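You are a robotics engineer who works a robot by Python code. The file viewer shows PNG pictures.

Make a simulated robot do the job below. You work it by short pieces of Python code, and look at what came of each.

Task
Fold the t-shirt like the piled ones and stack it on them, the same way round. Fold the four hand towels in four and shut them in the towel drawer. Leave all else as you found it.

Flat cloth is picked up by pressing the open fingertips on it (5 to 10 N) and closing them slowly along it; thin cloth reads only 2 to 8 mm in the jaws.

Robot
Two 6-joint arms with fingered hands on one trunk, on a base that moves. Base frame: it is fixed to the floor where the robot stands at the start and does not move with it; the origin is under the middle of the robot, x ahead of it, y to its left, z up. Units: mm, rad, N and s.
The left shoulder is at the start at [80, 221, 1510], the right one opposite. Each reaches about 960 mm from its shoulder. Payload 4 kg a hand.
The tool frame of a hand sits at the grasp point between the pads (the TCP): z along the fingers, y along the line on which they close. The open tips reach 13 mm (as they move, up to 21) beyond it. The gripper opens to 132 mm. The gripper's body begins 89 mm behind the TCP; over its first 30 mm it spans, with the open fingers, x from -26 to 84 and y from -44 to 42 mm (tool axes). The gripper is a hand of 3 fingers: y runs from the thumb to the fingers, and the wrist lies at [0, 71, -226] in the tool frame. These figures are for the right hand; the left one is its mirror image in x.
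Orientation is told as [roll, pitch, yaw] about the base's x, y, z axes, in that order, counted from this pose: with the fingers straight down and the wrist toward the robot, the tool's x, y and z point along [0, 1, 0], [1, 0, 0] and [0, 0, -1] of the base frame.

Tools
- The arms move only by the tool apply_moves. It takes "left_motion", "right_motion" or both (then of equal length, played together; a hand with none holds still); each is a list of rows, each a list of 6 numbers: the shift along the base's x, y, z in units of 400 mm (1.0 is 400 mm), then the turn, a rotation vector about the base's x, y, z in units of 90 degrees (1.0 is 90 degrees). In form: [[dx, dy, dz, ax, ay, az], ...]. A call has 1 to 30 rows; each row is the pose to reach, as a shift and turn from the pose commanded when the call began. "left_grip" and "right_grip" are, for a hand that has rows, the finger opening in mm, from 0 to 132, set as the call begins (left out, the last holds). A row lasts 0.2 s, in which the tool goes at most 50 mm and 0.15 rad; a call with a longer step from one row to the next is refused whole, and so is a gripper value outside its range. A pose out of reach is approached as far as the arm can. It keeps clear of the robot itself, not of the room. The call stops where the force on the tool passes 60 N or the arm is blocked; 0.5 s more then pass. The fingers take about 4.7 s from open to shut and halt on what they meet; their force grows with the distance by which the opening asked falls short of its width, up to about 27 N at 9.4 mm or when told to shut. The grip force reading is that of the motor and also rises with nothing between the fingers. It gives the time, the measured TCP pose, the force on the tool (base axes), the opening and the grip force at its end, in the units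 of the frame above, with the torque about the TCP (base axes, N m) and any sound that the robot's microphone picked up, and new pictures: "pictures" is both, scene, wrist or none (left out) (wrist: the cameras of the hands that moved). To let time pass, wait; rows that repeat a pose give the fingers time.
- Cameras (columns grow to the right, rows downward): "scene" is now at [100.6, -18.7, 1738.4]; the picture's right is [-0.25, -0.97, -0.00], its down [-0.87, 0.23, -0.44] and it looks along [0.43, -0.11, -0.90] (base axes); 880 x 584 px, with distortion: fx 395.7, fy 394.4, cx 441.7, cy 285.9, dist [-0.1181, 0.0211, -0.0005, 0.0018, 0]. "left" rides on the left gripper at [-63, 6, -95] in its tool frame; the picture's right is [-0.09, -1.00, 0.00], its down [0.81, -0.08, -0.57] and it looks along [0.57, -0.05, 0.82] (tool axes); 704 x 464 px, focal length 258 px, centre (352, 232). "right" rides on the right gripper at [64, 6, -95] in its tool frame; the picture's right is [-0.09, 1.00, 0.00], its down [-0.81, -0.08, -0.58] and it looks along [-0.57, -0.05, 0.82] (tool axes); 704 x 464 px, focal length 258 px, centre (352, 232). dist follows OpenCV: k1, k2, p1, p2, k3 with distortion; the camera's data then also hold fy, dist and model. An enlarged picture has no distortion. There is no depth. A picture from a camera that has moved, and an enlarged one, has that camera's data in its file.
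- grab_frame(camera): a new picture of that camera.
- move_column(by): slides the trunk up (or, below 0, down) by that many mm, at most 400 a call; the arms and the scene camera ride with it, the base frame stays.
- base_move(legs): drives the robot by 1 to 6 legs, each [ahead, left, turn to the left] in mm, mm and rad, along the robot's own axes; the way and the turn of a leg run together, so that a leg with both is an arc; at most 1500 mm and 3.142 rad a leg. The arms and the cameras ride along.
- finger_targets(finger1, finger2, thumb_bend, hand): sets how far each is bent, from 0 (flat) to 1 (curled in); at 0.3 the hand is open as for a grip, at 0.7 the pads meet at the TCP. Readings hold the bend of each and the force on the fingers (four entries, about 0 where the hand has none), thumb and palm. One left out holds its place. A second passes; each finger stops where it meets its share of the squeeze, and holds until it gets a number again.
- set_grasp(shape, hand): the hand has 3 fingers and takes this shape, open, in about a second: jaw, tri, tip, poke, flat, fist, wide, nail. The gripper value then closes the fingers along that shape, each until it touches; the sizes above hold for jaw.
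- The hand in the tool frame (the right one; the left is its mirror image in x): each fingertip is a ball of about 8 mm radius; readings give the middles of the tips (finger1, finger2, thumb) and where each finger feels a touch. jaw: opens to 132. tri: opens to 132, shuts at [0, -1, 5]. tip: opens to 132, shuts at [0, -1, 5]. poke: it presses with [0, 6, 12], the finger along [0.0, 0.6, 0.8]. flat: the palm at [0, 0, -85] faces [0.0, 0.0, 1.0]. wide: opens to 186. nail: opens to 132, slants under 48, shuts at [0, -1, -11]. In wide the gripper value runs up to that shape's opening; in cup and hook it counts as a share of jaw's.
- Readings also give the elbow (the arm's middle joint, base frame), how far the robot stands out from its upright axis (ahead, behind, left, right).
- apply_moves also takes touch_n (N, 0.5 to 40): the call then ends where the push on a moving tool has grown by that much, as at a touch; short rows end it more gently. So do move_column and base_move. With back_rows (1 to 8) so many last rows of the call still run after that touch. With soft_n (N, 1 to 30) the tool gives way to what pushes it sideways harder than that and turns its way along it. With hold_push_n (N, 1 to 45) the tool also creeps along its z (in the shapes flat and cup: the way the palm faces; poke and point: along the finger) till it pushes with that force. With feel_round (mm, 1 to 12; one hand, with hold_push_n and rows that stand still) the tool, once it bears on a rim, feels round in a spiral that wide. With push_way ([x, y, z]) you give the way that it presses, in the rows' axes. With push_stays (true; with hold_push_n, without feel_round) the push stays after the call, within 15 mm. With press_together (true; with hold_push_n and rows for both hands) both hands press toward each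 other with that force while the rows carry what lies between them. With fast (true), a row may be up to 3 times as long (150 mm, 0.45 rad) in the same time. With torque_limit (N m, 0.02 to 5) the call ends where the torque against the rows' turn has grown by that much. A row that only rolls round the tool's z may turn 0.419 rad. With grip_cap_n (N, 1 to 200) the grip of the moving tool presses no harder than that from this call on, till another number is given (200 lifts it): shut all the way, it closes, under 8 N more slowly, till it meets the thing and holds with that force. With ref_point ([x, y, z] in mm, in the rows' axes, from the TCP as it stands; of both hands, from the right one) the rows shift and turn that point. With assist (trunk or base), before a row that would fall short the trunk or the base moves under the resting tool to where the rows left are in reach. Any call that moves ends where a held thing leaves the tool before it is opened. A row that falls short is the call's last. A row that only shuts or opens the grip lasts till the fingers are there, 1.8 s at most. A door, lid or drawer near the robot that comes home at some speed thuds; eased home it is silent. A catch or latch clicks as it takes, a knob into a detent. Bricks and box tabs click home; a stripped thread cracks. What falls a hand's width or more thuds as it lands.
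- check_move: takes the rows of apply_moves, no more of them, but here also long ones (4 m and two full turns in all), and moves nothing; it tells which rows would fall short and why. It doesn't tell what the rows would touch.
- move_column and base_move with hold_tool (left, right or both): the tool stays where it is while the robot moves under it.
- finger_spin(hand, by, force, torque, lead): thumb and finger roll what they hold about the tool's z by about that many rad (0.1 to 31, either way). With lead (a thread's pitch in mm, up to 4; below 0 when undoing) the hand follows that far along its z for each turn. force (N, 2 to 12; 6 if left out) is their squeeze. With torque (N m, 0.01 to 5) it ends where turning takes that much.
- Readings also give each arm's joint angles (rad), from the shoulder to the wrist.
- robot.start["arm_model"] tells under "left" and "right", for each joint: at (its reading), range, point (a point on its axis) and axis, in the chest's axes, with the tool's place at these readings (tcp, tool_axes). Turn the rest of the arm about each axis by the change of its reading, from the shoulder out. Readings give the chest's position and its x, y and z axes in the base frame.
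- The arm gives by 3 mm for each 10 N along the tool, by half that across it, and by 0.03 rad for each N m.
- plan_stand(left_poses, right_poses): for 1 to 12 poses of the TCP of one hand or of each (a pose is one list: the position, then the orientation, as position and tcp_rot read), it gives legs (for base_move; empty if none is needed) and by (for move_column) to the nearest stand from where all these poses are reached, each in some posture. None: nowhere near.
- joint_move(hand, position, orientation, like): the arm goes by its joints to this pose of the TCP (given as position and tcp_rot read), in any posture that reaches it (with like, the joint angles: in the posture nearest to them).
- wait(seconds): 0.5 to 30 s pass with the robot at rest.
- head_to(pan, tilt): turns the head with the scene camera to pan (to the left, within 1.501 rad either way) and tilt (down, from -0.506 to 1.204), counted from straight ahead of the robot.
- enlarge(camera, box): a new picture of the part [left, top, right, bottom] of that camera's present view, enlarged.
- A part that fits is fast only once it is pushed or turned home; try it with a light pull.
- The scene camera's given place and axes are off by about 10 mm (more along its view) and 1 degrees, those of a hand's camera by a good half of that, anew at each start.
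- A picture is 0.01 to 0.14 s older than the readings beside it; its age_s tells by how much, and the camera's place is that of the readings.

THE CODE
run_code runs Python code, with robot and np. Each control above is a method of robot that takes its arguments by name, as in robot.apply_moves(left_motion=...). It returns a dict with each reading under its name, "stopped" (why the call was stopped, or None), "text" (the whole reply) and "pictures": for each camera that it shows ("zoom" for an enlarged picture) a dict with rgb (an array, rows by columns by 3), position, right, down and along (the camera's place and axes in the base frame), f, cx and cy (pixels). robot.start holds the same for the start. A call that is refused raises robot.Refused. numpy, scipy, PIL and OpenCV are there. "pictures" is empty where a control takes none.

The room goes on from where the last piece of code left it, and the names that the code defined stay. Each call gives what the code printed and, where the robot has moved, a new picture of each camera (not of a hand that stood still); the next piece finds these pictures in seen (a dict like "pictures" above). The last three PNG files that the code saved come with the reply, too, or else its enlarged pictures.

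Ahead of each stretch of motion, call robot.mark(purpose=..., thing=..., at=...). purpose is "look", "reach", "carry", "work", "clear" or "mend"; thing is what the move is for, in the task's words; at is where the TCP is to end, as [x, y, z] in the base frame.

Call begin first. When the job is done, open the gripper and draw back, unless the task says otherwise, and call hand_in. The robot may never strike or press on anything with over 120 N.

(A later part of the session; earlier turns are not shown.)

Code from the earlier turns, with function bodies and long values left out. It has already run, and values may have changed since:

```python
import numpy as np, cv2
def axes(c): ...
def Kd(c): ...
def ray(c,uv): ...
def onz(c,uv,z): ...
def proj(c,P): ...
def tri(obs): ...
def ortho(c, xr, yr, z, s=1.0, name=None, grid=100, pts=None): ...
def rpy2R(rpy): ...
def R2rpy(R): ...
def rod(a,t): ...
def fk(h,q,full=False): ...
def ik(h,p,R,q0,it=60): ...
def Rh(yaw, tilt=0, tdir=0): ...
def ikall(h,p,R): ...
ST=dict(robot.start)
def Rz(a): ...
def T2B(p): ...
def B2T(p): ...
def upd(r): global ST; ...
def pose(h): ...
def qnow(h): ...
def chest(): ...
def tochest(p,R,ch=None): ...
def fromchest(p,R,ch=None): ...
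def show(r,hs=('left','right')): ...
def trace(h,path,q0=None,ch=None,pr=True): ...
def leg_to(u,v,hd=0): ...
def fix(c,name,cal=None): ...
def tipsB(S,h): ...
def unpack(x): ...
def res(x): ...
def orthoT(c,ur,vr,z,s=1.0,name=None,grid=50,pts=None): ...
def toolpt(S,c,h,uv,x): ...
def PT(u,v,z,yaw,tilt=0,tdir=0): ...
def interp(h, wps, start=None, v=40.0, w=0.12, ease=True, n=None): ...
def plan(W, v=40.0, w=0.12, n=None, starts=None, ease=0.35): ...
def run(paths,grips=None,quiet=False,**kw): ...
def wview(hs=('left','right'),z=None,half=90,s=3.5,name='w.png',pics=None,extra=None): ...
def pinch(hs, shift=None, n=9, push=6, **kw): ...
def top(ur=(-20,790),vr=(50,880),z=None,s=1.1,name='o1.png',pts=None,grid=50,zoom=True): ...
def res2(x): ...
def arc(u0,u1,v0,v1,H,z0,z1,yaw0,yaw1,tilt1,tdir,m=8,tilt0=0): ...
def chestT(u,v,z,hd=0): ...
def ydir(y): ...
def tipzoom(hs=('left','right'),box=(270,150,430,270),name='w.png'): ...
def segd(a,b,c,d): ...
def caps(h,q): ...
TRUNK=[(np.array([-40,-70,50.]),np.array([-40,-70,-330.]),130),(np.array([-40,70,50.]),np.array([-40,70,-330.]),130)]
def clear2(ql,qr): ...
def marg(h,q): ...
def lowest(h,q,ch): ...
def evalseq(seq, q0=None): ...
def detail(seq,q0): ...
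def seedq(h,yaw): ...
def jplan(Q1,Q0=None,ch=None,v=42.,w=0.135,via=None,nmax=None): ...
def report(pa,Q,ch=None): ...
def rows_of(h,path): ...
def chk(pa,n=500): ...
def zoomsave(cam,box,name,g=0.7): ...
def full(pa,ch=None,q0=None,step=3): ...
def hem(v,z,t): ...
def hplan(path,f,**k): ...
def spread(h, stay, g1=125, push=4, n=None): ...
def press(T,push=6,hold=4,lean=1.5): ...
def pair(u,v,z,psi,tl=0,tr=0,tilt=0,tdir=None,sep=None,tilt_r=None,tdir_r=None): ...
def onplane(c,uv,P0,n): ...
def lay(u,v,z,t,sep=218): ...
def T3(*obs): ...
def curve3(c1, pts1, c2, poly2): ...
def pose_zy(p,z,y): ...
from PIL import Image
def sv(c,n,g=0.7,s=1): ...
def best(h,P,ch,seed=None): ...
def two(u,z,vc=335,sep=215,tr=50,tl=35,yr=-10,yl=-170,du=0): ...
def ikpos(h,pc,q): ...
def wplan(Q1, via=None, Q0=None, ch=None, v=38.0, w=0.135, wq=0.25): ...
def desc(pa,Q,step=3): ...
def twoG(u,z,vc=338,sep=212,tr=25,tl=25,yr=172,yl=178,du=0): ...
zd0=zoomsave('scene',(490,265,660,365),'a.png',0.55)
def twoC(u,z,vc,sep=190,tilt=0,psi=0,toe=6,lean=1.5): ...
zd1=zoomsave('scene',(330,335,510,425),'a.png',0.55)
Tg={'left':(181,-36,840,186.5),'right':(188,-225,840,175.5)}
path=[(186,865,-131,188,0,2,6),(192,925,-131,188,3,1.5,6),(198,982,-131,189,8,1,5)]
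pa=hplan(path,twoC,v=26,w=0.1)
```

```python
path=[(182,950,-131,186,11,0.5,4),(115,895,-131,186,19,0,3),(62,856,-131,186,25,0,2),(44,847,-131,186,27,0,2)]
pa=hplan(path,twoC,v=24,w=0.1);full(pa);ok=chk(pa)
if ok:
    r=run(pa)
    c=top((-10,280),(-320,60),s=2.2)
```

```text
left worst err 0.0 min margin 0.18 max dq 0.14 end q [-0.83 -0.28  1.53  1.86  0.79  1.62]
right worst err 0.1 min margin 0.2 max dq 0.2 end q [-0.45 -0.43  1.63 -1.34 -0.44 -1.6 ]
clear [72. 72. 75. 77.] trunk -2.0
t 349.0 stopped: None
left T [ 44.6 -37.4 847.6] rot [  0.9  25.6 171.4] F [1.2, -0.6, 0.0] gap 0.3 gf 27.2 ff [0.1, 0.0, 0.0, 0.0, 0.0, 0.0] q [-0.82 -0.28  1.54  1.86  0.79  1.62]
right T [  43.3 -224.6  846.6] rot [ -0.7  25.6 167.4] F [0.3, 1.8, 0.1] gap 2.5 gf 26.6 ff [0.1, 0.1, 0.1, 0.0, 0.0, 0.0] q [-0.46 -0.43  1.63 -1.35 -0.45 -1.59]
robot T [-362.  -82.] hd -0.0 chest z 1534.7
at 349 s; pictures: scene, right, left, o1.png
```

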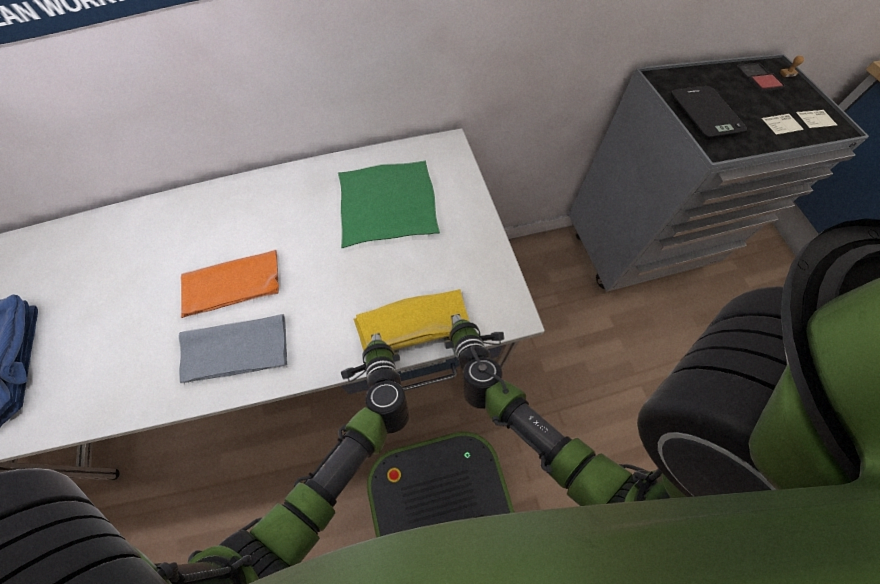

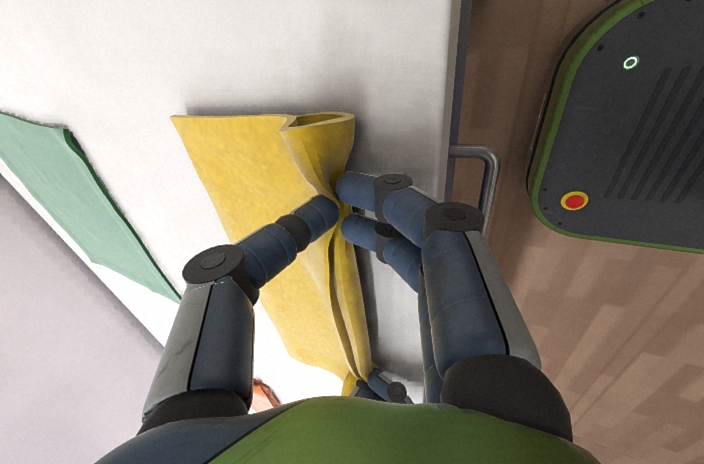

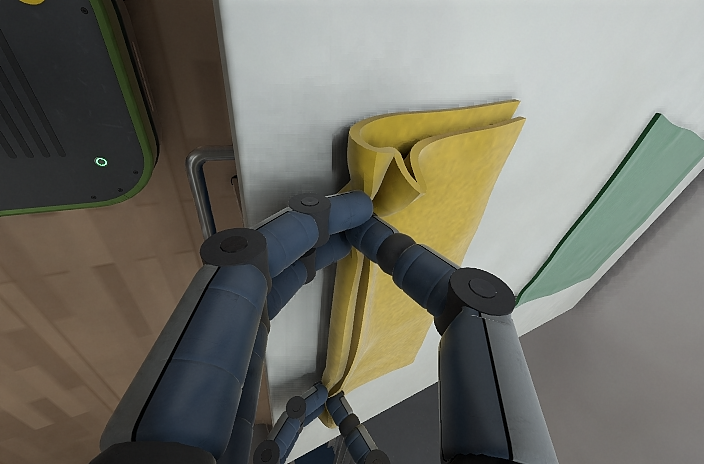

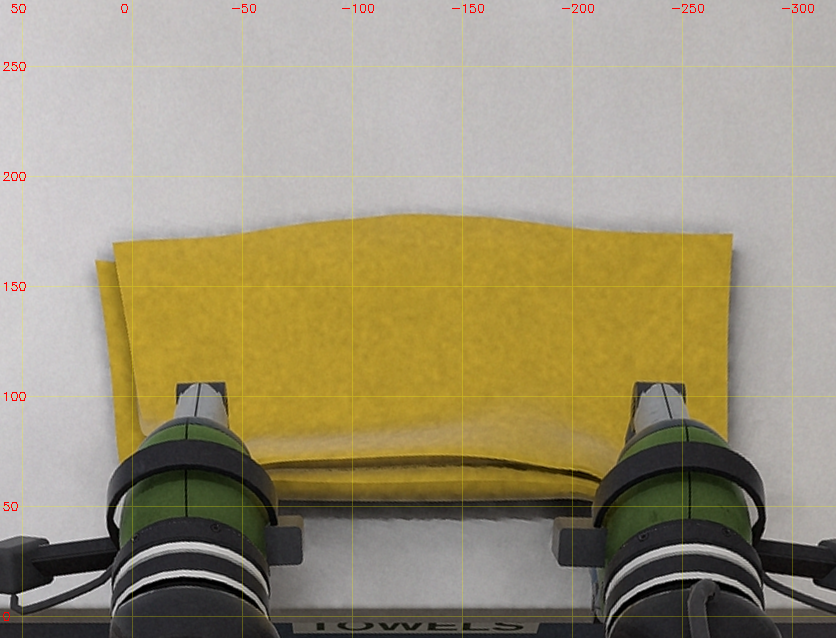

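```python
robot.mark(purpose='clear',thing='yellow hand towel',at=list(T2B([10,-225,900])))
pa=hplan([(39,850,-131,186,27,0,2)],twoC,n=4)
W=[twoC(2,856,-131,188,27,0,2),twoC(5,905,-133,190,22,0,3),twoC(150,955,-155,190,8,-3,6),twoC(293,960,-175,190,0,-5.5,8)]
pb=plan({h:[w_[h] for w_ in W] for h in pa},v=38,w=0.1,starts={h:pa[h][-1] for h in pa})
pa={h:pa[h]+pb[h] for h in pa}
full(pa);ok=chk(pa);print(len(pa['left']),ok)
if ok:
    r=run(pa,{'left':42,'right':42})
    c=top((-10,280),(-320,60),s=2.2)
```

```text
left worst err 0.1 min margin 0.06 max dq 0.2 end q [-0.41  0.55  1.    2.8   0.95  0.56]
right worst err 0.1 min margin 0.24 max dq 0.32 end q [-0.09  0.35  1.31 -0.24 -1.03 -2.75]
clear [78. 77. 79. 75. 70. 67.] trunk -3.0
17 True
t 353.2 stopped: None
left T [300.9 -80.4 959.6] rot [ -0.3  -1.5 171.8] F [-0.1, 0.4, -0.3] gap 42.0 gf 0.1 ff [0.0, 0.0, 0.0, 0.0, 0.0, 0.0] q [-0.41  0.52  1.03  2.8   0.97  0.56]
right T [ 283.3 -270.2  960.2] rot [  0.2  -1.4 155.6] F [0.3, 0.0, -0.2] gap 41.7 gf 0.1 ff [0.1, 0.0, 0.0, 0.0, 0.0, 0.0] q [-0.1   0.33  1.34 -0.25 -1.04 -2.75]
robot T [-362.  -82.] hd -0.0 chest z 1534.7
at 353 s; pictures: scene, right, left, o1.png
```

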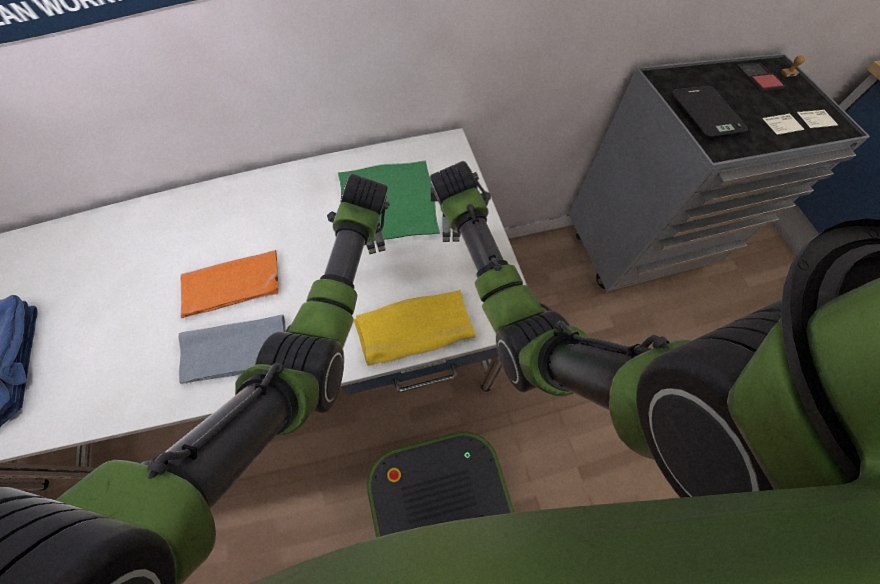

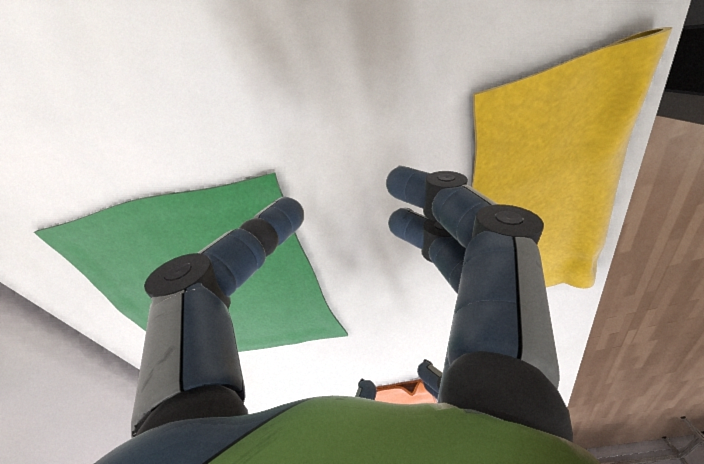

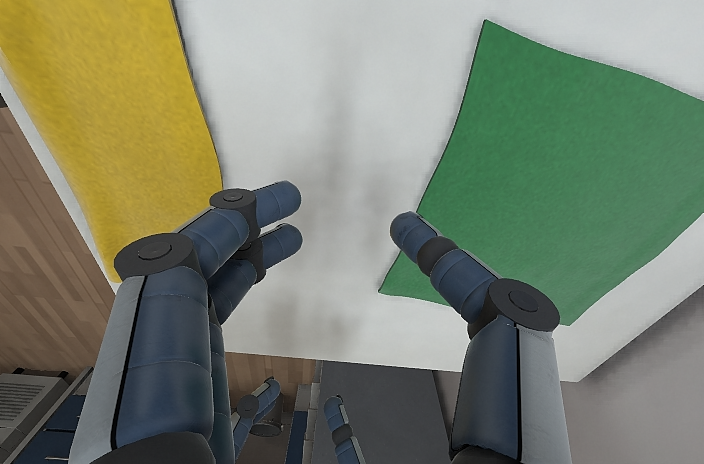

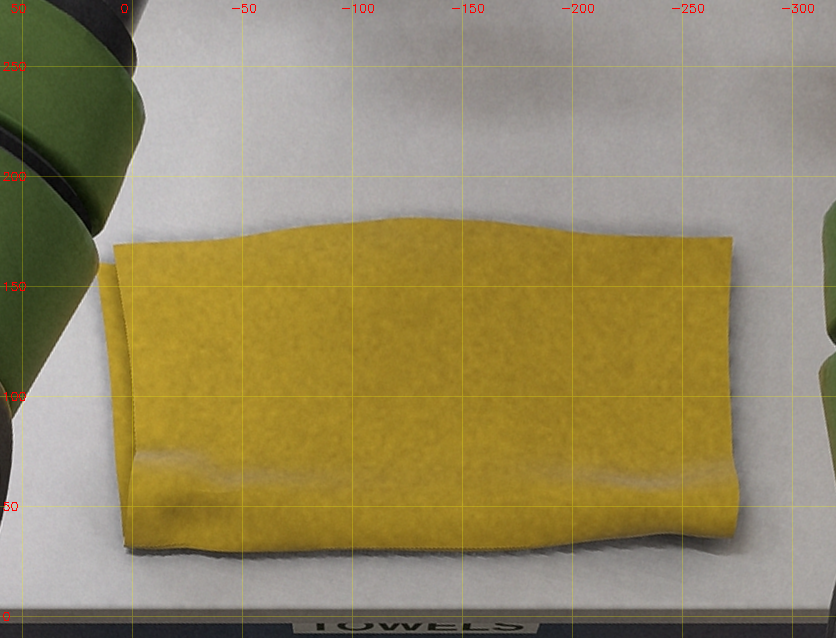

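```python
robot.mark(purpose='reach',thing='green hand towel, centre line',at=list(T2B([505,-233,836])))
r=upd(robot.base_move(legs=[leg_to(-140,-45,0)]))
r=upd(robot.move_column(by=-45));show(r)
cL=robot.grab_frame(camera='left')['pictures']['left'];cR=robot.grab_frame(camera='right')['pictures']['right']
orthoT(fix(cL,'left'),(340,700),(-320,50),823,1.6,'a.png',50,None)
orthoT(fix(cR,'right'),(340,700),(-320,50),823,1.6,'b.png',50,None)
Image.fromarray(np.hstack([np.array(Image.open('a.png')),np.array(Image.open('b.png'))])).save('w.png')
import os;os.remove('a.png');os.remove('b.png')
```

```text
t 356.7 stopped: None
left T [522.1 -44.2 914.7] rot [ -0.3  -1.5 171.8] F [-0.1, -0.1, -0.1] gap 42.0 gf 0.1 ff [0.0, 0.1, 0.1, 0.0, 0.0, 0.0] q [-0.41  0.52  1.04  2.8   0.97  0.56]
right T [ 504.6 -233.7  915.2] rot [  0.2  -1.4 155.6] F [0.1, -0.3, -0.5] gap 41.7 gf 0.0 ff [0.1, 0.0, 0.1, 0.0, 0.1, 0.0] q [-0.1   0.33  1.34 -0.25 -1.04 -2.75]
robot T [-139.  -44.] hd 0.1 chest z 1490.0
at 357 s; pictures: scene, right, left, w.png
```

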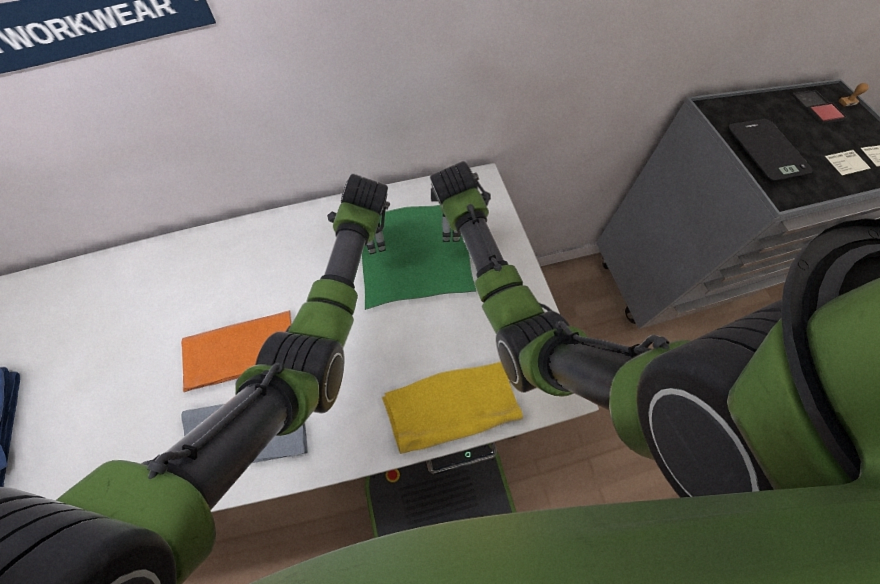

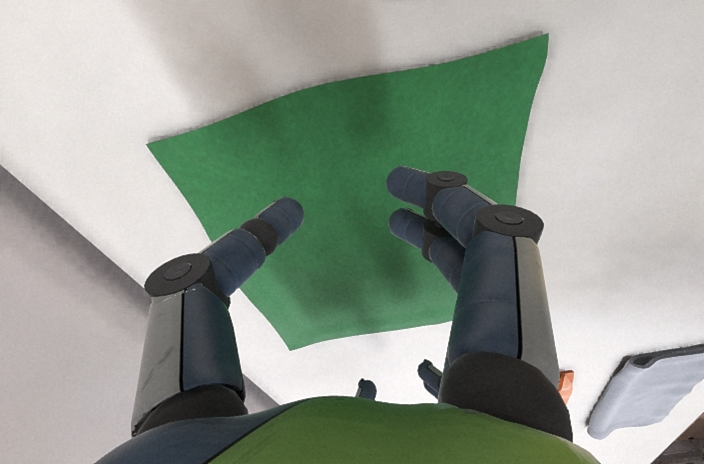

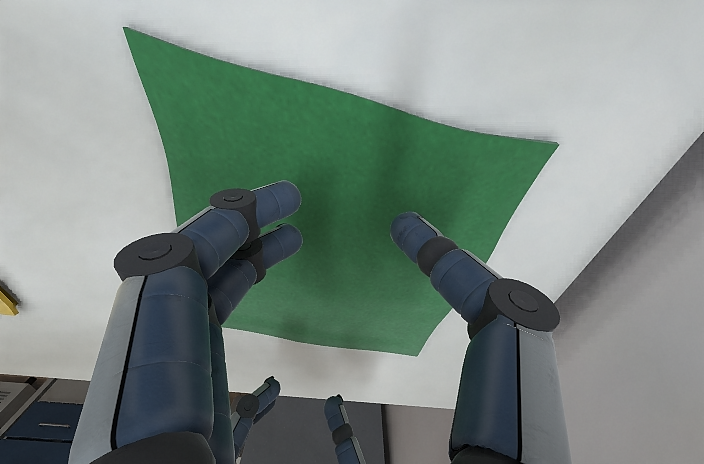

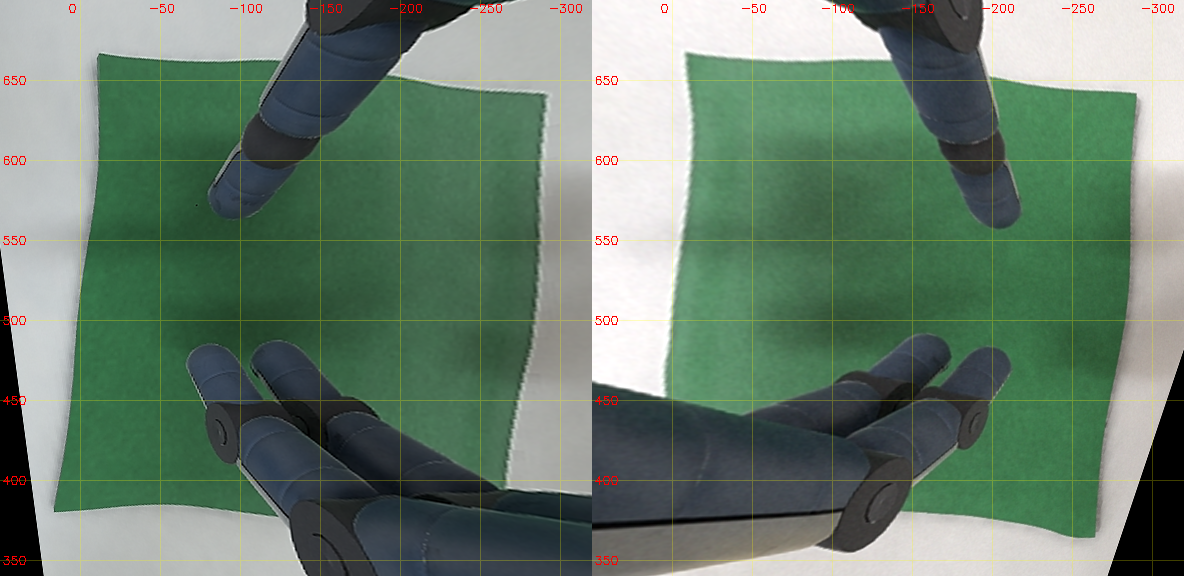

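```python
Tg={'left':(523,-45,840,182.5),'right':(504,-238,840,168)}
pa=plan({h:[PT(u,v,z+6,y,1.2,y)] for h,(u,v,z,y) in Tg.items()},v=30,w=0.1);full(pa)
r=run(pa,quiet=True)
r=press(Tg,push=6.5,hold=4,lean=1.2)
for h in ('left','right'):
    p,R=pose(h);print(h,'torque tool',(R.T@np.array(ST[h+'_ft_torque'])).round(3))
r=pinch(('left','right'),n=9,push=6.5)
```

```text
left worst err 0.0 min margin 0.08 max dq 0.13 end q [-0.41  0.61  0.67  2.71  0.71  0.7 ]
right worst err 0.0 min margin 0.25 max dq 0.09 end q [-0.08  0.36  1.09 -0.25 -0.81 -2.74]
clear [68.] trunk 124.0
t 360.1 stopped: None
left T [523.3 -45.  837.1] rot [  0.3  -1.2 171.8] F [-1.2, 0.4, 7.1] gap 41.2 gf 0.1 ff [0.1, 0.0, 0.0, 0.0, 0.0, 0.0] q [-0.41  0.62  0.63  2.7   0.67  0.72]
right T [ 504.  -237.5  836.3] rot [ -0.3  -0.9 157.6] F [-0.5, 0.1, 6.2] gap 42.4 gf 0.0 ff [0.0, 0.1, 0.0, 0.0, 0.0, 0.1] q [-0.08  0.36  1.07 -0.26 -0.78 -2.73]
robot T [-139.  -44.] hd 0.1 chest z 1490.0
left torque tool [ 0.078  0.05  -0.009]
right torque tool [-0.016  0.093  0.032]
t 364.6 stopped: None
left T [523.  -45.7 838. ] rot [  0.4  -1.3 171.7] F [-1.5, -1.6, 6.4] gap 3.6 gf 27.1 ff [0.0, 0.1, 0.0, 0.1, 0.0, 0.0] q [-0.41  0.62  0.64  2.7   0.68  0.71]
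right T [ 504.2 -237.   836.4] rot [ -0.4  -0.9 157.7] F [0.5, 2.3, 7.0] gap 1.5 gf 26.7 ff [0.1, 0.0, 0.0, 0.1, 0.0, 0.0] q [-0.08  0.36  1.07 -0.25 -0.78 -2.73]
robot T [-139.  -44.] hd 0.1 chest z 1490.0
at 365 s; pictures: scene, right, left
```

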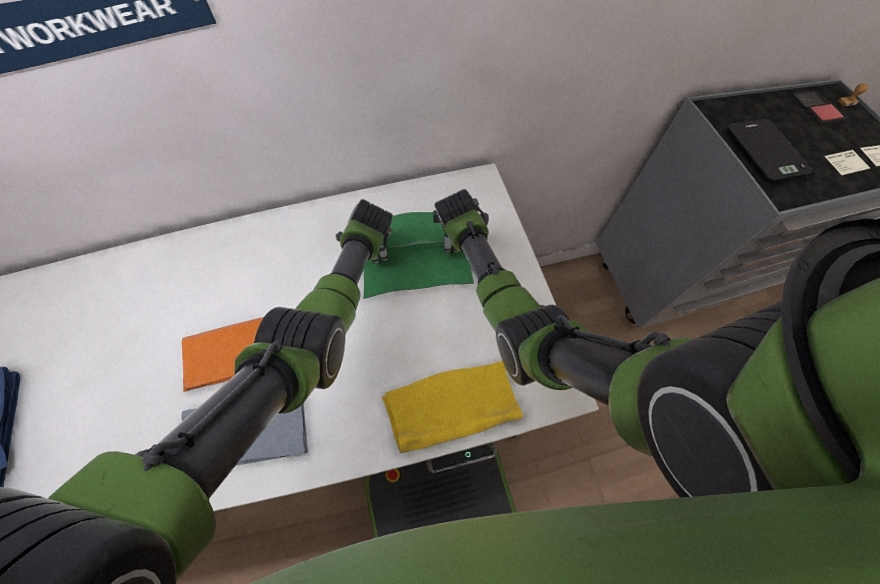

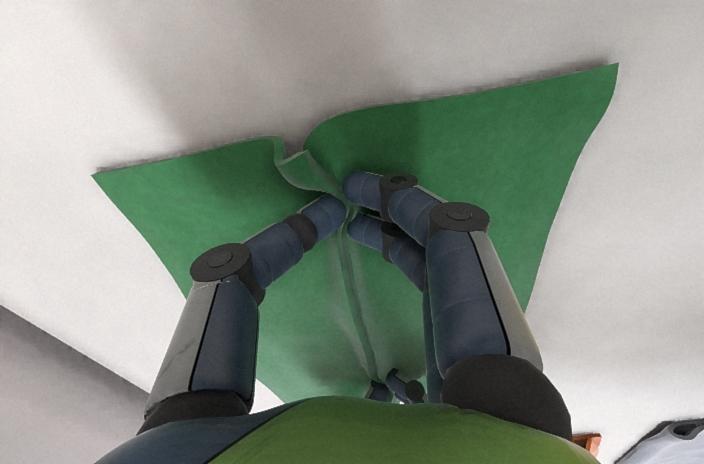

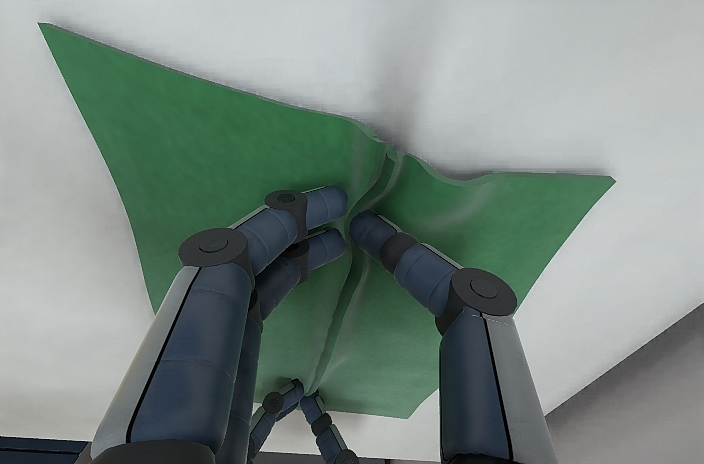

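```python
print(TRUNK)
def feas(h,P,ch,seeds_):
    pc,Rc=tochest(*P,ch);bestm=(-9,None)
    for s in seeds_:
        q,e=ik(h,pc,Rc,np.array(s,float),40)
        if e<1:
            t=min(segd(a,b,c,e_)-r1-r2 for a,b,r1 in caps(h,q)[1:] for c,e_,r2 in TRUNK)
            m=min(marg(h,q),(t+55)/150)
            if m>bestm[0]:bestm=(m,q)
    return bestm
SD=[[-0.3,0.2,1.3,0,-1.0,1.5],[-0.3,0.2,1.3,0,-1.0,-1.5]]
def yaws(h,u,v,z,ch,tilt=0,td=0):
    return max([(feas(h,PT(u,v,z,y,tilt,td),ch,SD)[0],y) for y in (90,-90)])
for st in [(-250,330,1400,-25),(-200,330,1400,-35),(-200,330,1400,-15),(-150,350,1400,-45),(-200,330,1350,-25),(-420,-60,1350,0),(-420,100,1350,0),(-420,200,1350,-10)]:
    ch=chestT(*st);print(st)
    for h in ('left','right'):
        print('  ',h,{n:tuple(round(float(x),2) for x in yaws(h,u,v,z,ch)) for n,(u,v,z) in dict(O=(352,338,840),Gy=(160,337,840),Y=(102,-134,840),Gn=(323,-60,840),d1=(-90,-60,680),d2=(-240,-60,680),d3=(-90,-200,680),d4=(-240,-200,680)).items()})
```

```text
[(array([-40., -70.,  50.]), array([ -40.,  -70., -330.]), 130), (array([-40.,  70.,  50.]), array([ -40.,   70., -330.]), 130)]
(-250, 330, 1400, -25)
   left {'O': (0.42, 90.0), 'Gy': (0.16, 90.0), 'Y': (0.29, 90.0), 'Gn': (-0.01, 90.0), 'd1': (-9.0, 90.0), 'd2': (0.17, 90.0), 'd3': (-9.0, 90.0), 'd4': (-9.0, 90.0)}
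   right {'O': (-9.0, 90.0), 'Gy': (0.53, -90.0), 'Y': (0.52, 90.0), 'Gn': (0.46, 90.0), 'd1': (0.15, 90.0), 'd2': (-0.14, -90.0), 'd3': (0.26, 90.0), 'd4': (-0.15, 90.0)}
(-200, 330, 1400, -35)
   left {'O': (0.36, 90.0), 'Gy': (-0.1, 90.0), 'Y': (0.11, 90.0), 'Gn': (0.61, 90.0), 'd1': (0.18, 90.0), 'd2': (0.19, 90.0), 'd3': (-9.0, 90.0), 'd4': (-9.0, 90.0)}
   right {'O': (0.03, -90.0), 'Gy': (0.41, -90.0), 'Y': (0.53, 90.0), 'Gn': (0.53, 90.0), 'd1': (0.24, 90.0), 'd2': (-0.1, -90.0), 'd3': (0.27, 90.0), 'd4': (-0.11, 90.0)}
(-200, 330, 1400, -15)
   left {'O': (0.45, 90.0), 'Gy': (0.31, 90.0), 'Y': (0.26, 90.0), 'Gn': (-9.0, 90.0), 'd1': (-9.0, 90.0), 'd2': (-9.0, 90.0), 'd3': (-9.0, 90.0), 'd4': (-9.0, 90.0)}
   right {'O': (0.61, -90.0), 'Gy': (0.45, -90.0), 'Y': (0.36, 90.0), 'Gn': (0.46, 90.0), 'd1': (-0.05, -90.0), 'd2': (0.03, -90.0), 'd3': (0.01, -90.0), 'd4': (0.05, 90.0)}
(-150, 350, 1400, -45)
   left {'O': (0.15, 90.0), 'Gy': (-0.2, 90.0), 'Y': (-9.0, 90.0), 'Gn': (0.47, 90.0), 'd1': (0.38, 90.0), 'd2': (-9.0, 90.0), 'd3': (-9.0, 90.0), 'd4': (-9.0, 90.0)}
   right {'O': (0.33, -90.0), 'Gy': (0.32, -90.0), 'Y': (0.59, 90.0), 'Gn': (0.56, 90.0), 'd1': (0.23, 90.0), 'd2': (-0.6, 90.0), 'd3': (0.39, 90.0), 'd4': (0.01, -90.0)}
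(-200, 330, 1350, -25)
   left {'O': (0.3, 90.0), 'Gy': (0.16, 90.0), 'Y': (0.14, 90.0), 'Gn': (0.59, 90.0), 'd1': (0.03, 90.0), 'd2': (0.02, 90.0), 'd3': (-9.0, 90.0), 'd4': (-9.0, 90.0)}
   right {'O': (0.55, -90.0), 'Gy': (0.41, -90.0), 'Y': (0.42, 90.0), 'Gn': (0.39, 90.0), 'd1': (0.02, 90.0), 'd2': (-0.34, 90.0), 'd3': (-0.01, 90.0), 'd4': (-9.0, 90.0)}
(-420, -60, 1350, 0)
   left {'O': (-9.0, 90.0), 'Gy': (0.37, -90.0), 'Y': (0.51, 90.0), 'Gn': (-9.0, 90.0), 'd1': (0.44, 90.0), 'd2': (0.59, 90.0), 'd3': (0.42, 90.0), 'd4': (0.32, 90.0)}
   right {'O': (-9.0, 90.0), 'Gy': (-9.0, 90.0), 'Y': (0.29, -90.0), 'Gn': (-9.0, 90.0), 'd1': (0.43, -90.0), 'd2': (0.59, -90.0), 'd3': (0.21, -90.0), 'd4': (0.25, -90.0)}
(-420, 100, 1350, 0)
   left {'O': (-9.0, 90.0), 'Gy': (0.16, -90.0), 'Y': (0.73, 90.0), 'Gn': (-9.0, 90.0), 'd1': (0.42, 90.0), 'd2': (0.3, 90.0), 'd3': (0.52, 90.0), 'd4': (0.13, 90.0)}
   right {'O': (-9.0, 90.0), 'Gy': (0.4, -90.0), 'Y': (0.11, 90.0), 'Gn': (-9.0, 90.0), 'd1': (0.22, 90.0), 'd2': (0.08, 90.0), 'd3': (0.18, -90.0), 'd4': (0.08, 90.0)}
(-420, 200, 1350, -10)
   left {'O': (0.08, 90.0), 'Gy': (0.19, 90.0), 'Y': (0.51, 90.0), 'Gn': (-9.0, 90.0), 'd1': (0.48, 90.0), 'd2': (0.09, 90.0), 'd3': (-9.0, 90.0), 'd4': (0.08, 90.0)}
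   right {'O': (-9.0, 90.0), 'Gy': (0.53, -90.0), 'Y': (0.26, 90.0), 'Gn': (-9.0, 90.0), 'd1': (0.37, 90.0), 'd2': (0.43, 90.0), 'd3': (0.31, 90.0), 'd4': (-0.28, 90.0)}
at 365 s; pictures: none, as the robot has not moved
```

```python
path=[(513,865,-141,192,0,-5.6,7),(508,925,-138,191,4,-5,7),(485,984,-125,191,10,-3,6)]
path2=[(425,972,-100,190,13,-1,5),(385,945,-95,190,15,0,4),(325,895,-95,190,20,0,3),(276,856,-95,190,25,0,2),(260,847,-95,190,27,0,2)]
pa=hplan(path+path2,twoC,v=25,w=0.1);full(pa);ok=chk(pa);print(len(pa['left']),ok)
if ok:
    robot.mark(purpose='work',thing='green hand towel: fold in half',at=list(pa['right'][-1][0]))
    r=run(pa)
    c=top((150,470),(-300,110),s=2.0)
```

```text
left worst err 0.0 min margin 0.09 max dq 0.14 end q [-0.84 -0.34  1.71  1.97  0.85  1.47]
right worst err 0.0 min margin 0.18 max dq 0.18 end q [-0.45 -0.49  1.81 -1.12 -0.48 -1.84]
clear [73. 70. 71. 73. 76. 78. 81.] trunk -3.0
21 True
t 370.3 stopped: None
left T [258.6   0.8 844. ] rot [  1.   25.5 171.7] F [0.8, -0.4, 0.5] gap 3.6 gf 27.2 ff [0.1, 0.1, 0.0, 0.0, 0.0, 0.0] q [-0.84 -0.34  1.7   1.96  0.85  1.48]
right T [ 258.4 -190.7  843.9] rot [ -1.   25.  166.9] F [0.4, 1.9, 0.1] gap 1.5 gf 26.6 ff [0.0, 0.0, 0.1, 0.0, 0.0, 0.0] q [-0.45 -0.49  1.81 -1.12 -0.49 -1.84]
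robot T [-139.  -44.] hd 0.1 chest z 1490.0
at 370 s; pictures: scene, right, left, o1.png
```

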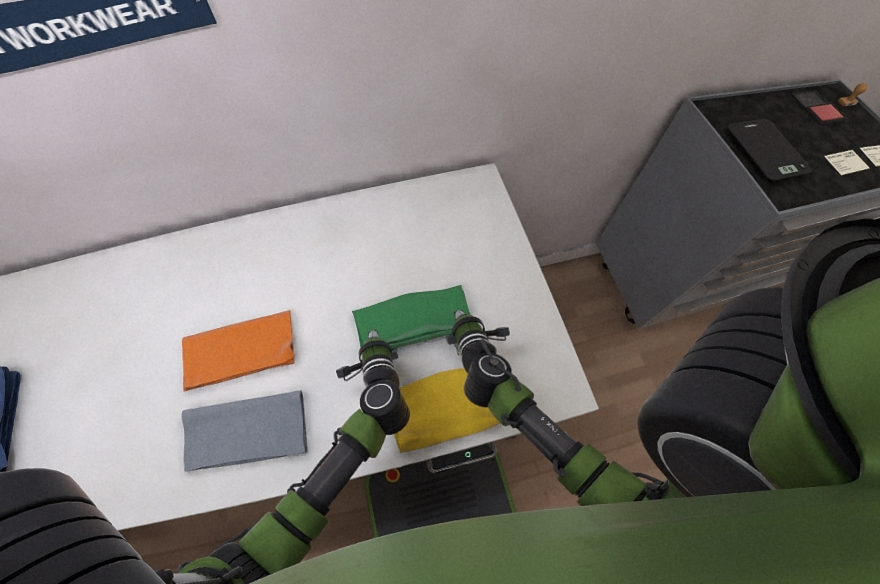

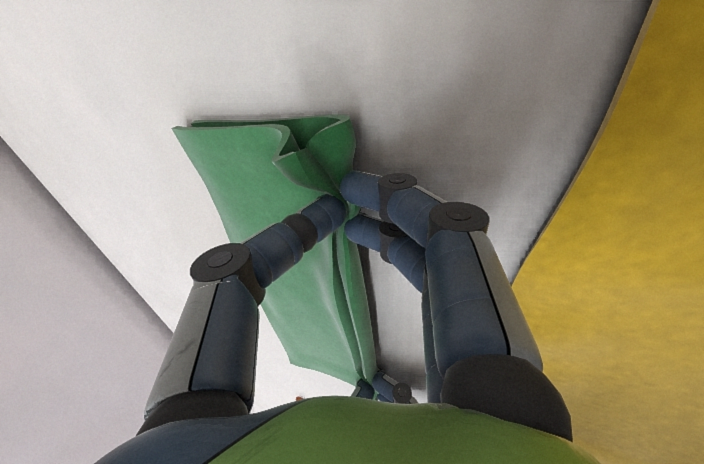

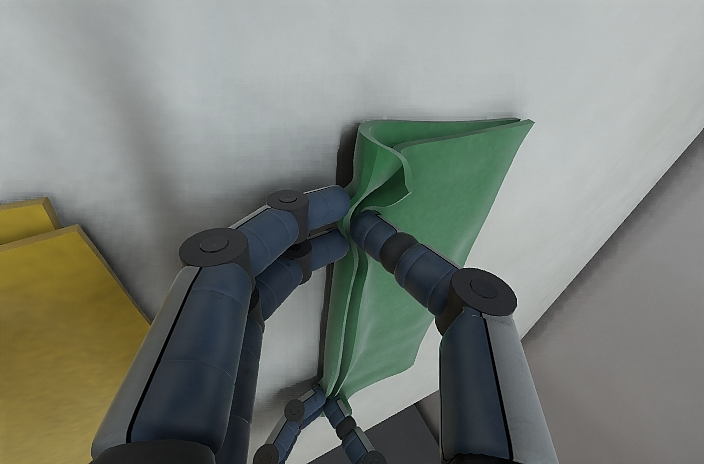

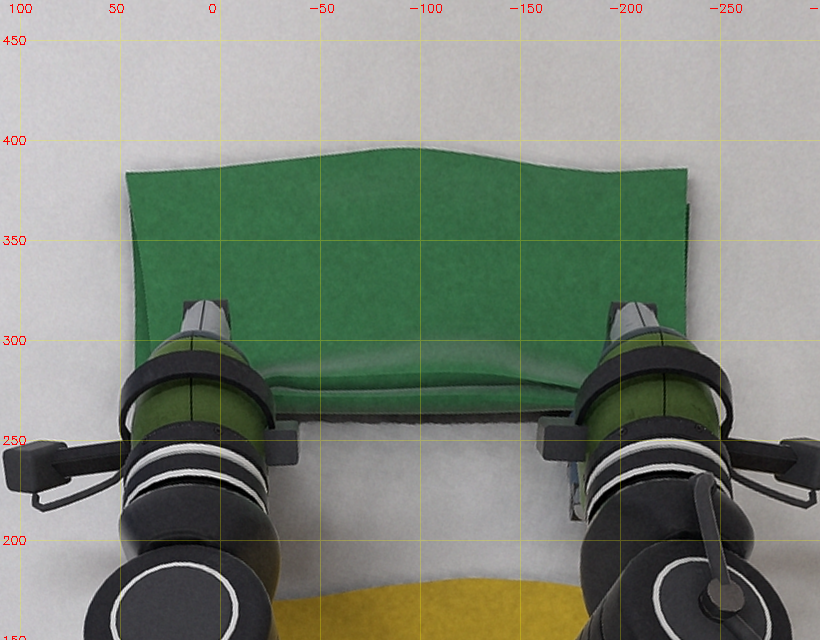

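```python
qR=qnow('right');qLr=np.array([-0.1,0.1,1.8,0.0,-1.4,1.6])
for st in [(-700,200,1350,0),(-720,150,1350,0),(-680,250,1350,-10),(-740,100,1330,0),(-650,250,1400,-10)]:
  for tl,yw in [(65,180),(62,0)]:
    chN=chestT(*st)
    seq=[(chN,{'right':PT(u,-130,z,yw,tl,0)}) for u,z in [(-120,790),(-70,725),(-22,704),(-130,704),(-240,704),(-350,704)]]
    E,q=evalseq(seq,{'left':qLr,'right':np.array([-0.3,0,1.4,-2.0,-0.4,-1.0]) if yw else np.array([-0.3,0,1.4,0,-0.8,0.2])});print(st,tl,yw,E[:,0].max().round(1),E[:,1].round(2),E[:,3].round(),q['right'].round(2))
```

```text
(-700, 200, 1350, 0) 65 180 296.0 [ 0.    0.   -0.11  0.    0.    0.  ] [ -3.  59.  59.  43. -53.  59.] [-1.87 -0.78  1.25 -1.39 -1.95 -0.48]
(-700, 200, 1350, 0) 62 0 0.1 [0.73 0.86 0.72 0.82 0.82 0.61] [  19.   59.   59.   24.  -59. -150.] [ 0.8  -0.55  1.81  0.32 -1.02 -0.94]
(-720, 150, 1350, 0) 65 180 1247.2 [ 0.    0.   -0.32 -0.32 -0.32 -0.32] [ 2. 59. 59. 59. 59. 59.] [-0.68  2.16  0.03 -1.23 -1.08  3.  ]
(-720, 150, 1350, 0) 62 0 0.1 [0.75 0.84 0.67 0.8  0.79 0.57] [  24.   59.   59.   28.  -45. -100.] [ 0.44 -0.58  1.83  0.2  -0.91 -0.54]
(-680, 250, 1350, -10) 65 180 329.7 [0. 0. 0. 0. 0. 0.] [ 25.  59.  59.  59. -24.  59.] [-1.87 -0.82  1.2  -1.35 -1.94 -0.39]
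(-680, 250, 1350, -10) 62 0 0.2 [0.73 0.85 0.57 0.82 0.86 0.71] [  44.   59.   59.   50.  -29. -108.] [ 0.7  -0.44  1.76  0.33 -1.09 -0.99]
(-740, 100, 1330, 0) 65 180 97.4 [ 0.    0.   -0.12  0.    0.    0.  ] [  6.  59.  59.  34. -26. -46.] [ 0.11 -0.52  1.35 -2.86 -1.01  0.09]
(-740, 100, 1330, 0) 62 0 0.1 [0.7  0.89 0.69 0.85 0.84 0.57] [ 32.  59.  59.  33. -27. -40.] [ 0.07 -0.58  1.89  0.03 -0.93 -0.08]
(-650, 250, 1400, -10) 65 180 1293.5 [ 0.   -0.32 -0.32 -0.32 -0.32 -0.32] [29. 59. 59. 59. 59. 59.] [ 1.11  2.16  0.03 -0.94 -1.17  3.  ]
(-650, 250, 1400, -10) 62 0 0.0 [0.86 0.71 0.41 0.68 0.72 0.72] [  28.   59.   59.   45.  -34. -109.] [ 0.83 -0.43  1.59  0.39 -0.98 -1.19]
at 370 s; pictures: none, as the robot has not moved
```

```python
robot.mark(purpose='clear',thing='green hand towel',at=list(T2B([225,-190,905])))
pa=hplan([(254,850,-95,190,27,0,2)],twoC,n=4)
W=[twoC(222,860,-95,192,27,0,2),twoC(235,915,-95,215,22,0,3)]
pb=plan({h:[w_[h] for w_ in W] for h in pa},v=30,w=0.1,starts={h:pa[h][-1] for h in pa})
pa={h:pa[h]+pb[h] for h in pa}
Qe=full(pa);ok=chk(pa);print(len(pa['left']),ok)
ch=chest()
QL=best('left',PT(370,150,1130,90,15,0),ch,qLr);QR=best('right',PT(450,-272,960,0,55,0),ch,np.array([0,0,1.4,0,-1.2,0.]));print(QL,QR)
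pc,Qc=wplan({'left':QL[0],'right':QR[0]},Q0=Qe,via={'left':[[320,90,1030]],'right':[[360,-250,975]]},w=0.2,wq=0.3);desc(pc,Qc);print(len(pc['left']))
```

```text
left worst err 0.0 min margin 0.56 max dq 0.15 end q [-0.83 -0.41  2.01  2.22  0.99  1.17]
right worst err 0.0 min margin 0.46 max dq 0.24 end q [-0.41 -0.58  2.1  -0.69 -0.63 -2.3 ]
clear [82. 81. 94.] trunk 6.0
8 True
(array([ 0.116,  0.2  ,  2.165,  0.83 , -2.007,  1.87 ]), np.float64(6.960835604631861), np.float64(0.0)) (array([ 0.02 , -0.031,  1.807,  0.005, -1.515, -0.017]), np.float64(0.0009461039900379931), np.float64(0.4918001389283644))
0  l [239, 16, 919] z[0.4, -0.0, -0.9] y[-0.9, -0.0, -0.4] m0.55 r [240, -205, 918] z[0.3, 0.0, -0.9] y[-0.9, 0.1, -0.3] m0.45 d220 [115.   4.] 1016
3  l [264, 38, 952] z[0.6, -0.1, -0.8] y[-0.8, 0.1, -0.6] m0.31 r [277, -219, 939] z[0.4, 0.2, -0.9] y[-0.8, 0.6, -0.2] m0.44 d258 [180. -11.] 1025
6  l [293, 65, 991] z[0.7, -0.2, -0.7] y[-0.7, 0.2, -0.7] m-0.18 r [319, -236, 961] z[0.6, 0.3, -0.8] y[-0.5, 0.9, 0.1] m0.45 d303 [235. -25.] 1040
9  l [321, 91, 1032] z[0.7, -0.3, -0.6] y[-0.5, 0.4, -0.8] m0.34 r [362, -251, 975] z[0.7, 0.4, -0.6] y[-0.1, 0.9, 0.4] m0.50 d349 [286. -37.] 1038
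12  l [347, 117, 1075] z[0.6, -0.3, -0.7] y[-0.3, 0.7, -0.6] m0.36 r [402, -262, 976] z[0.8, 0.3, -0.5] y[0.3, 0.6, 0.7] m0.59 d396 [311. -41.] 1029
15  l [367, 140, 1116] z[0.4, -0.1, -0.9] y[-0.1, 1.0, -0.2] m0.23 r [437, -270, 965] z[0.8, 0.1, -0.5] y[0.5, 0.2, 0.8] m0.56 d442 [317.  13.] 1026
17  l [375, 149, 1132] z[0.3, -0.0, -1.0] y[-0.0, 1.0, -0.0] m0.00 r [450, -272, 960] z[0.8, 0.0, -0.6] y[0.6, 0.0, 0.8] m0.49 d460 [319.  28.] 1028
18
at 370 s; pictures: scene
```

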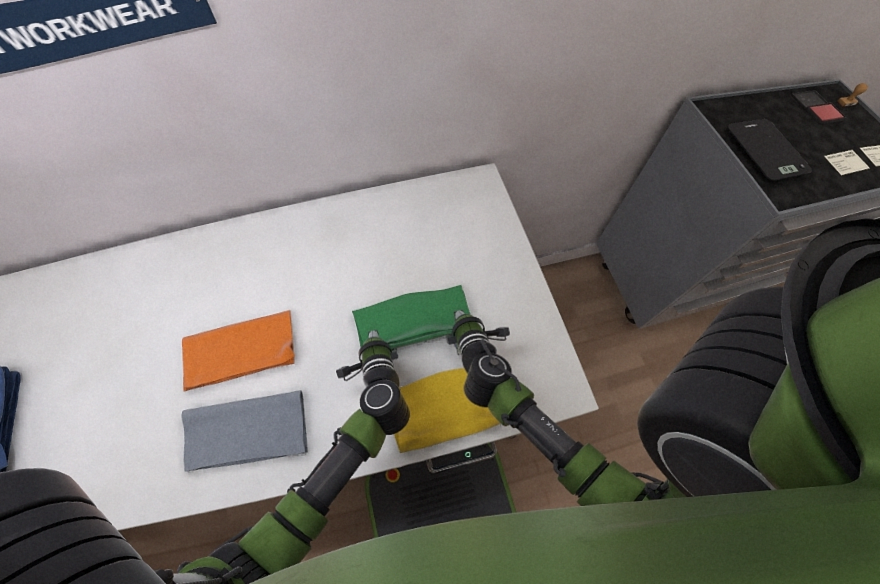

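```python
QL=best('left',PT(385,150,1100,90,28,0),ch,qLr);print(QL)
pc,Qc=wplan({'left':QL[0],'right':QR[0]},Q0=Qe,via={'left':[[325,90,1020]],'right':[[360,-250,975]]},w=0.2,wq=0.3)
r=run(pa,{'left':42,'right':42},quiet=True)
c=top((150,470),(-300,110),s=2.0,name='o2.png')
ok=chk(pc);print(ok)
if ok:
    robot.mark(purpose='reach',thing='towel drawer handle',at=list(T2B([-20,-130,704])))
    r=run(pc,fast=True)
    c=top((0,470),(-300,510),s=1.15)
```

```text
(array([ 0.127,  0.042,  2.195,  0.772, -1.776,  1.611]), np.float64(0.00012467334418822098), np.float64(0.2309299524291457))
True
t 377.0 stopped: None
left T [ 385.6  150.5 1100. ] rot [-27.8   0.3  79.3] F [0.5, 0.5, -0.7] gap 42.7 gf 0.1 ff [0.0, 0.0, 0.0, 0.0, 0.1, 0.0] q [ 0.13  0.04  2.2   0.78 -1.78  1.61]
right T [ 450.5 -271.6  959.5] rot [  0.2 -54.9 -11. ] F [-1.0, 0.6, 0.0] gap 42.6 gf 0.0 ff [0.0, 0.1, 0.0, 0.0, 0.0, 0.0] q [ 0.02 -0.04  1.82  0.   -1.52 -0.01]
robot T [-139.  -44.] hd 0.1 chest z 1490.0
at 377 s; pictures: scene, right, left, o2.png, o1.png
```

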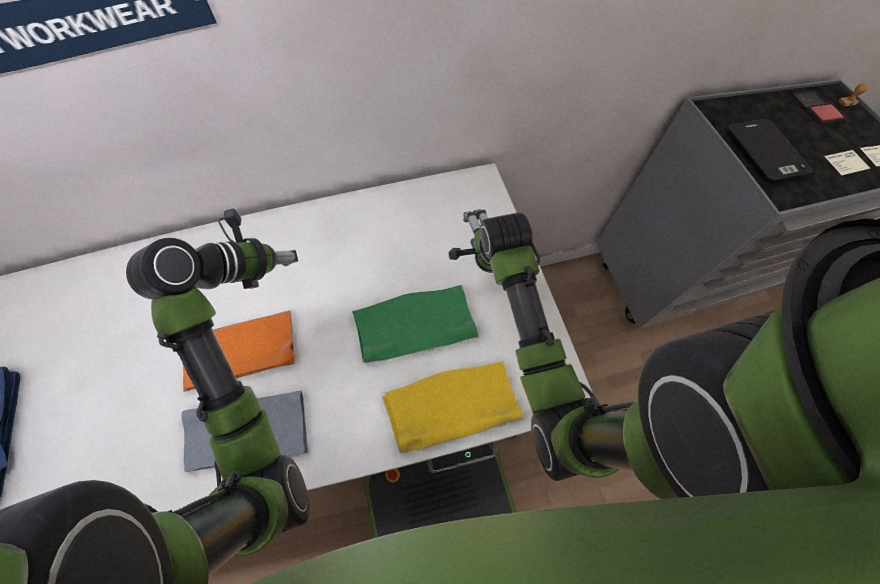

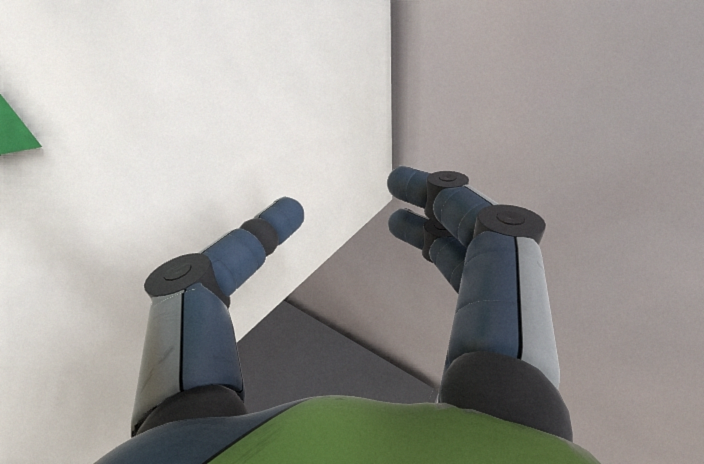

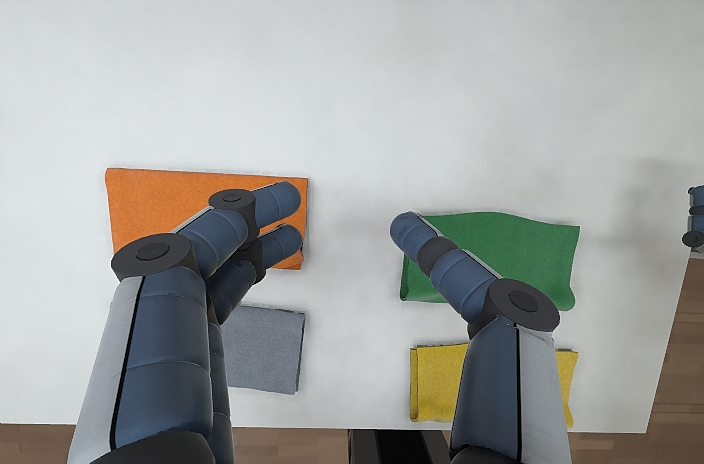

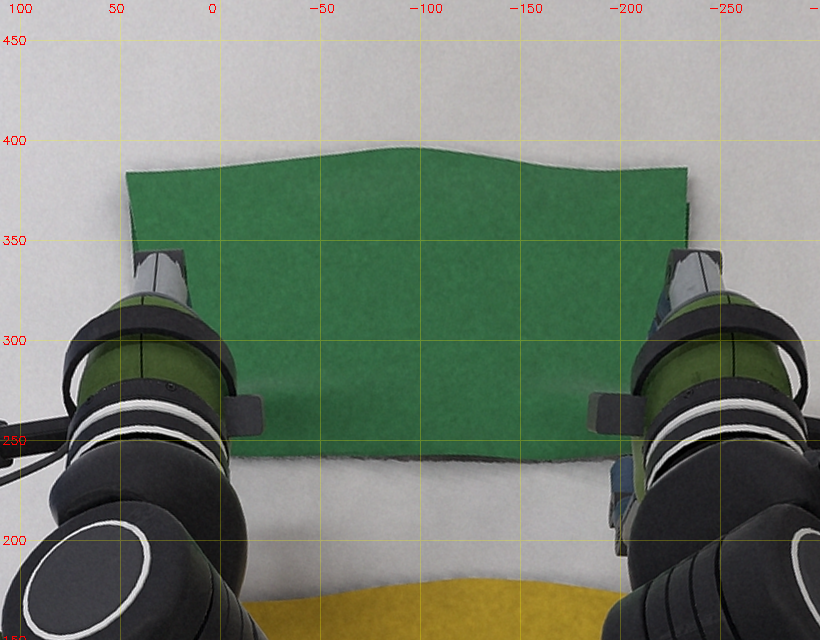

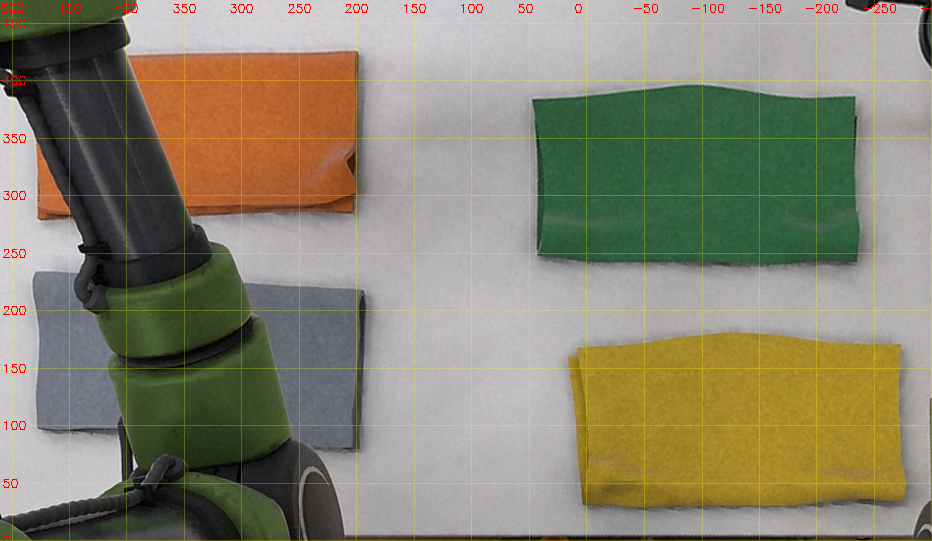

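```python
r=upd(robot.base_move(legs=[leg_to(-735,100,0)]))
r=upd(robot.move_column(by=-160));show(r)
cS=robot.grab_frame(camera='scene')['pictures']['scene']
uv=proj(fix(cS,'scene'),T2B([[0,-130,720]]))[0];print(uv)
zd2=zoomsave('scene',(int(uv[0]-110),int(uv[1]-70),int(uv[0]+110),int(uv[1]+70)),'a.png',0.6)
```

```text
t 383.4 stopped: None
left T [-216.6  287.7  940.5] rot [-27.8   0.4  78.5] F [0.7, 0.6, 0.3] gap 42.7 gf 0.2 ff [0.1, 0.0, 0.0, 0.1, 0.0, 0.0] q [ 0.13  0.04  2.21  0.78 -1.78  1.61]
right T [-157.6 -135.   800.1] rot [  0.2 -54.8 -11.7] F [-0.3, 0.3, 0.1] gap 42.6 gf 0.0 ff [0.0, 0.1, 0.0, 0.0, 0.0, 0.0] q [ 0.02 -0.04  1.82  0.   -1.52 -0.01]
robot T [-742.  100.] hd -0.6 chest z 1330.4
[450.371 200.603]
at 383 s; pictures: scene, right, left, a.png
```

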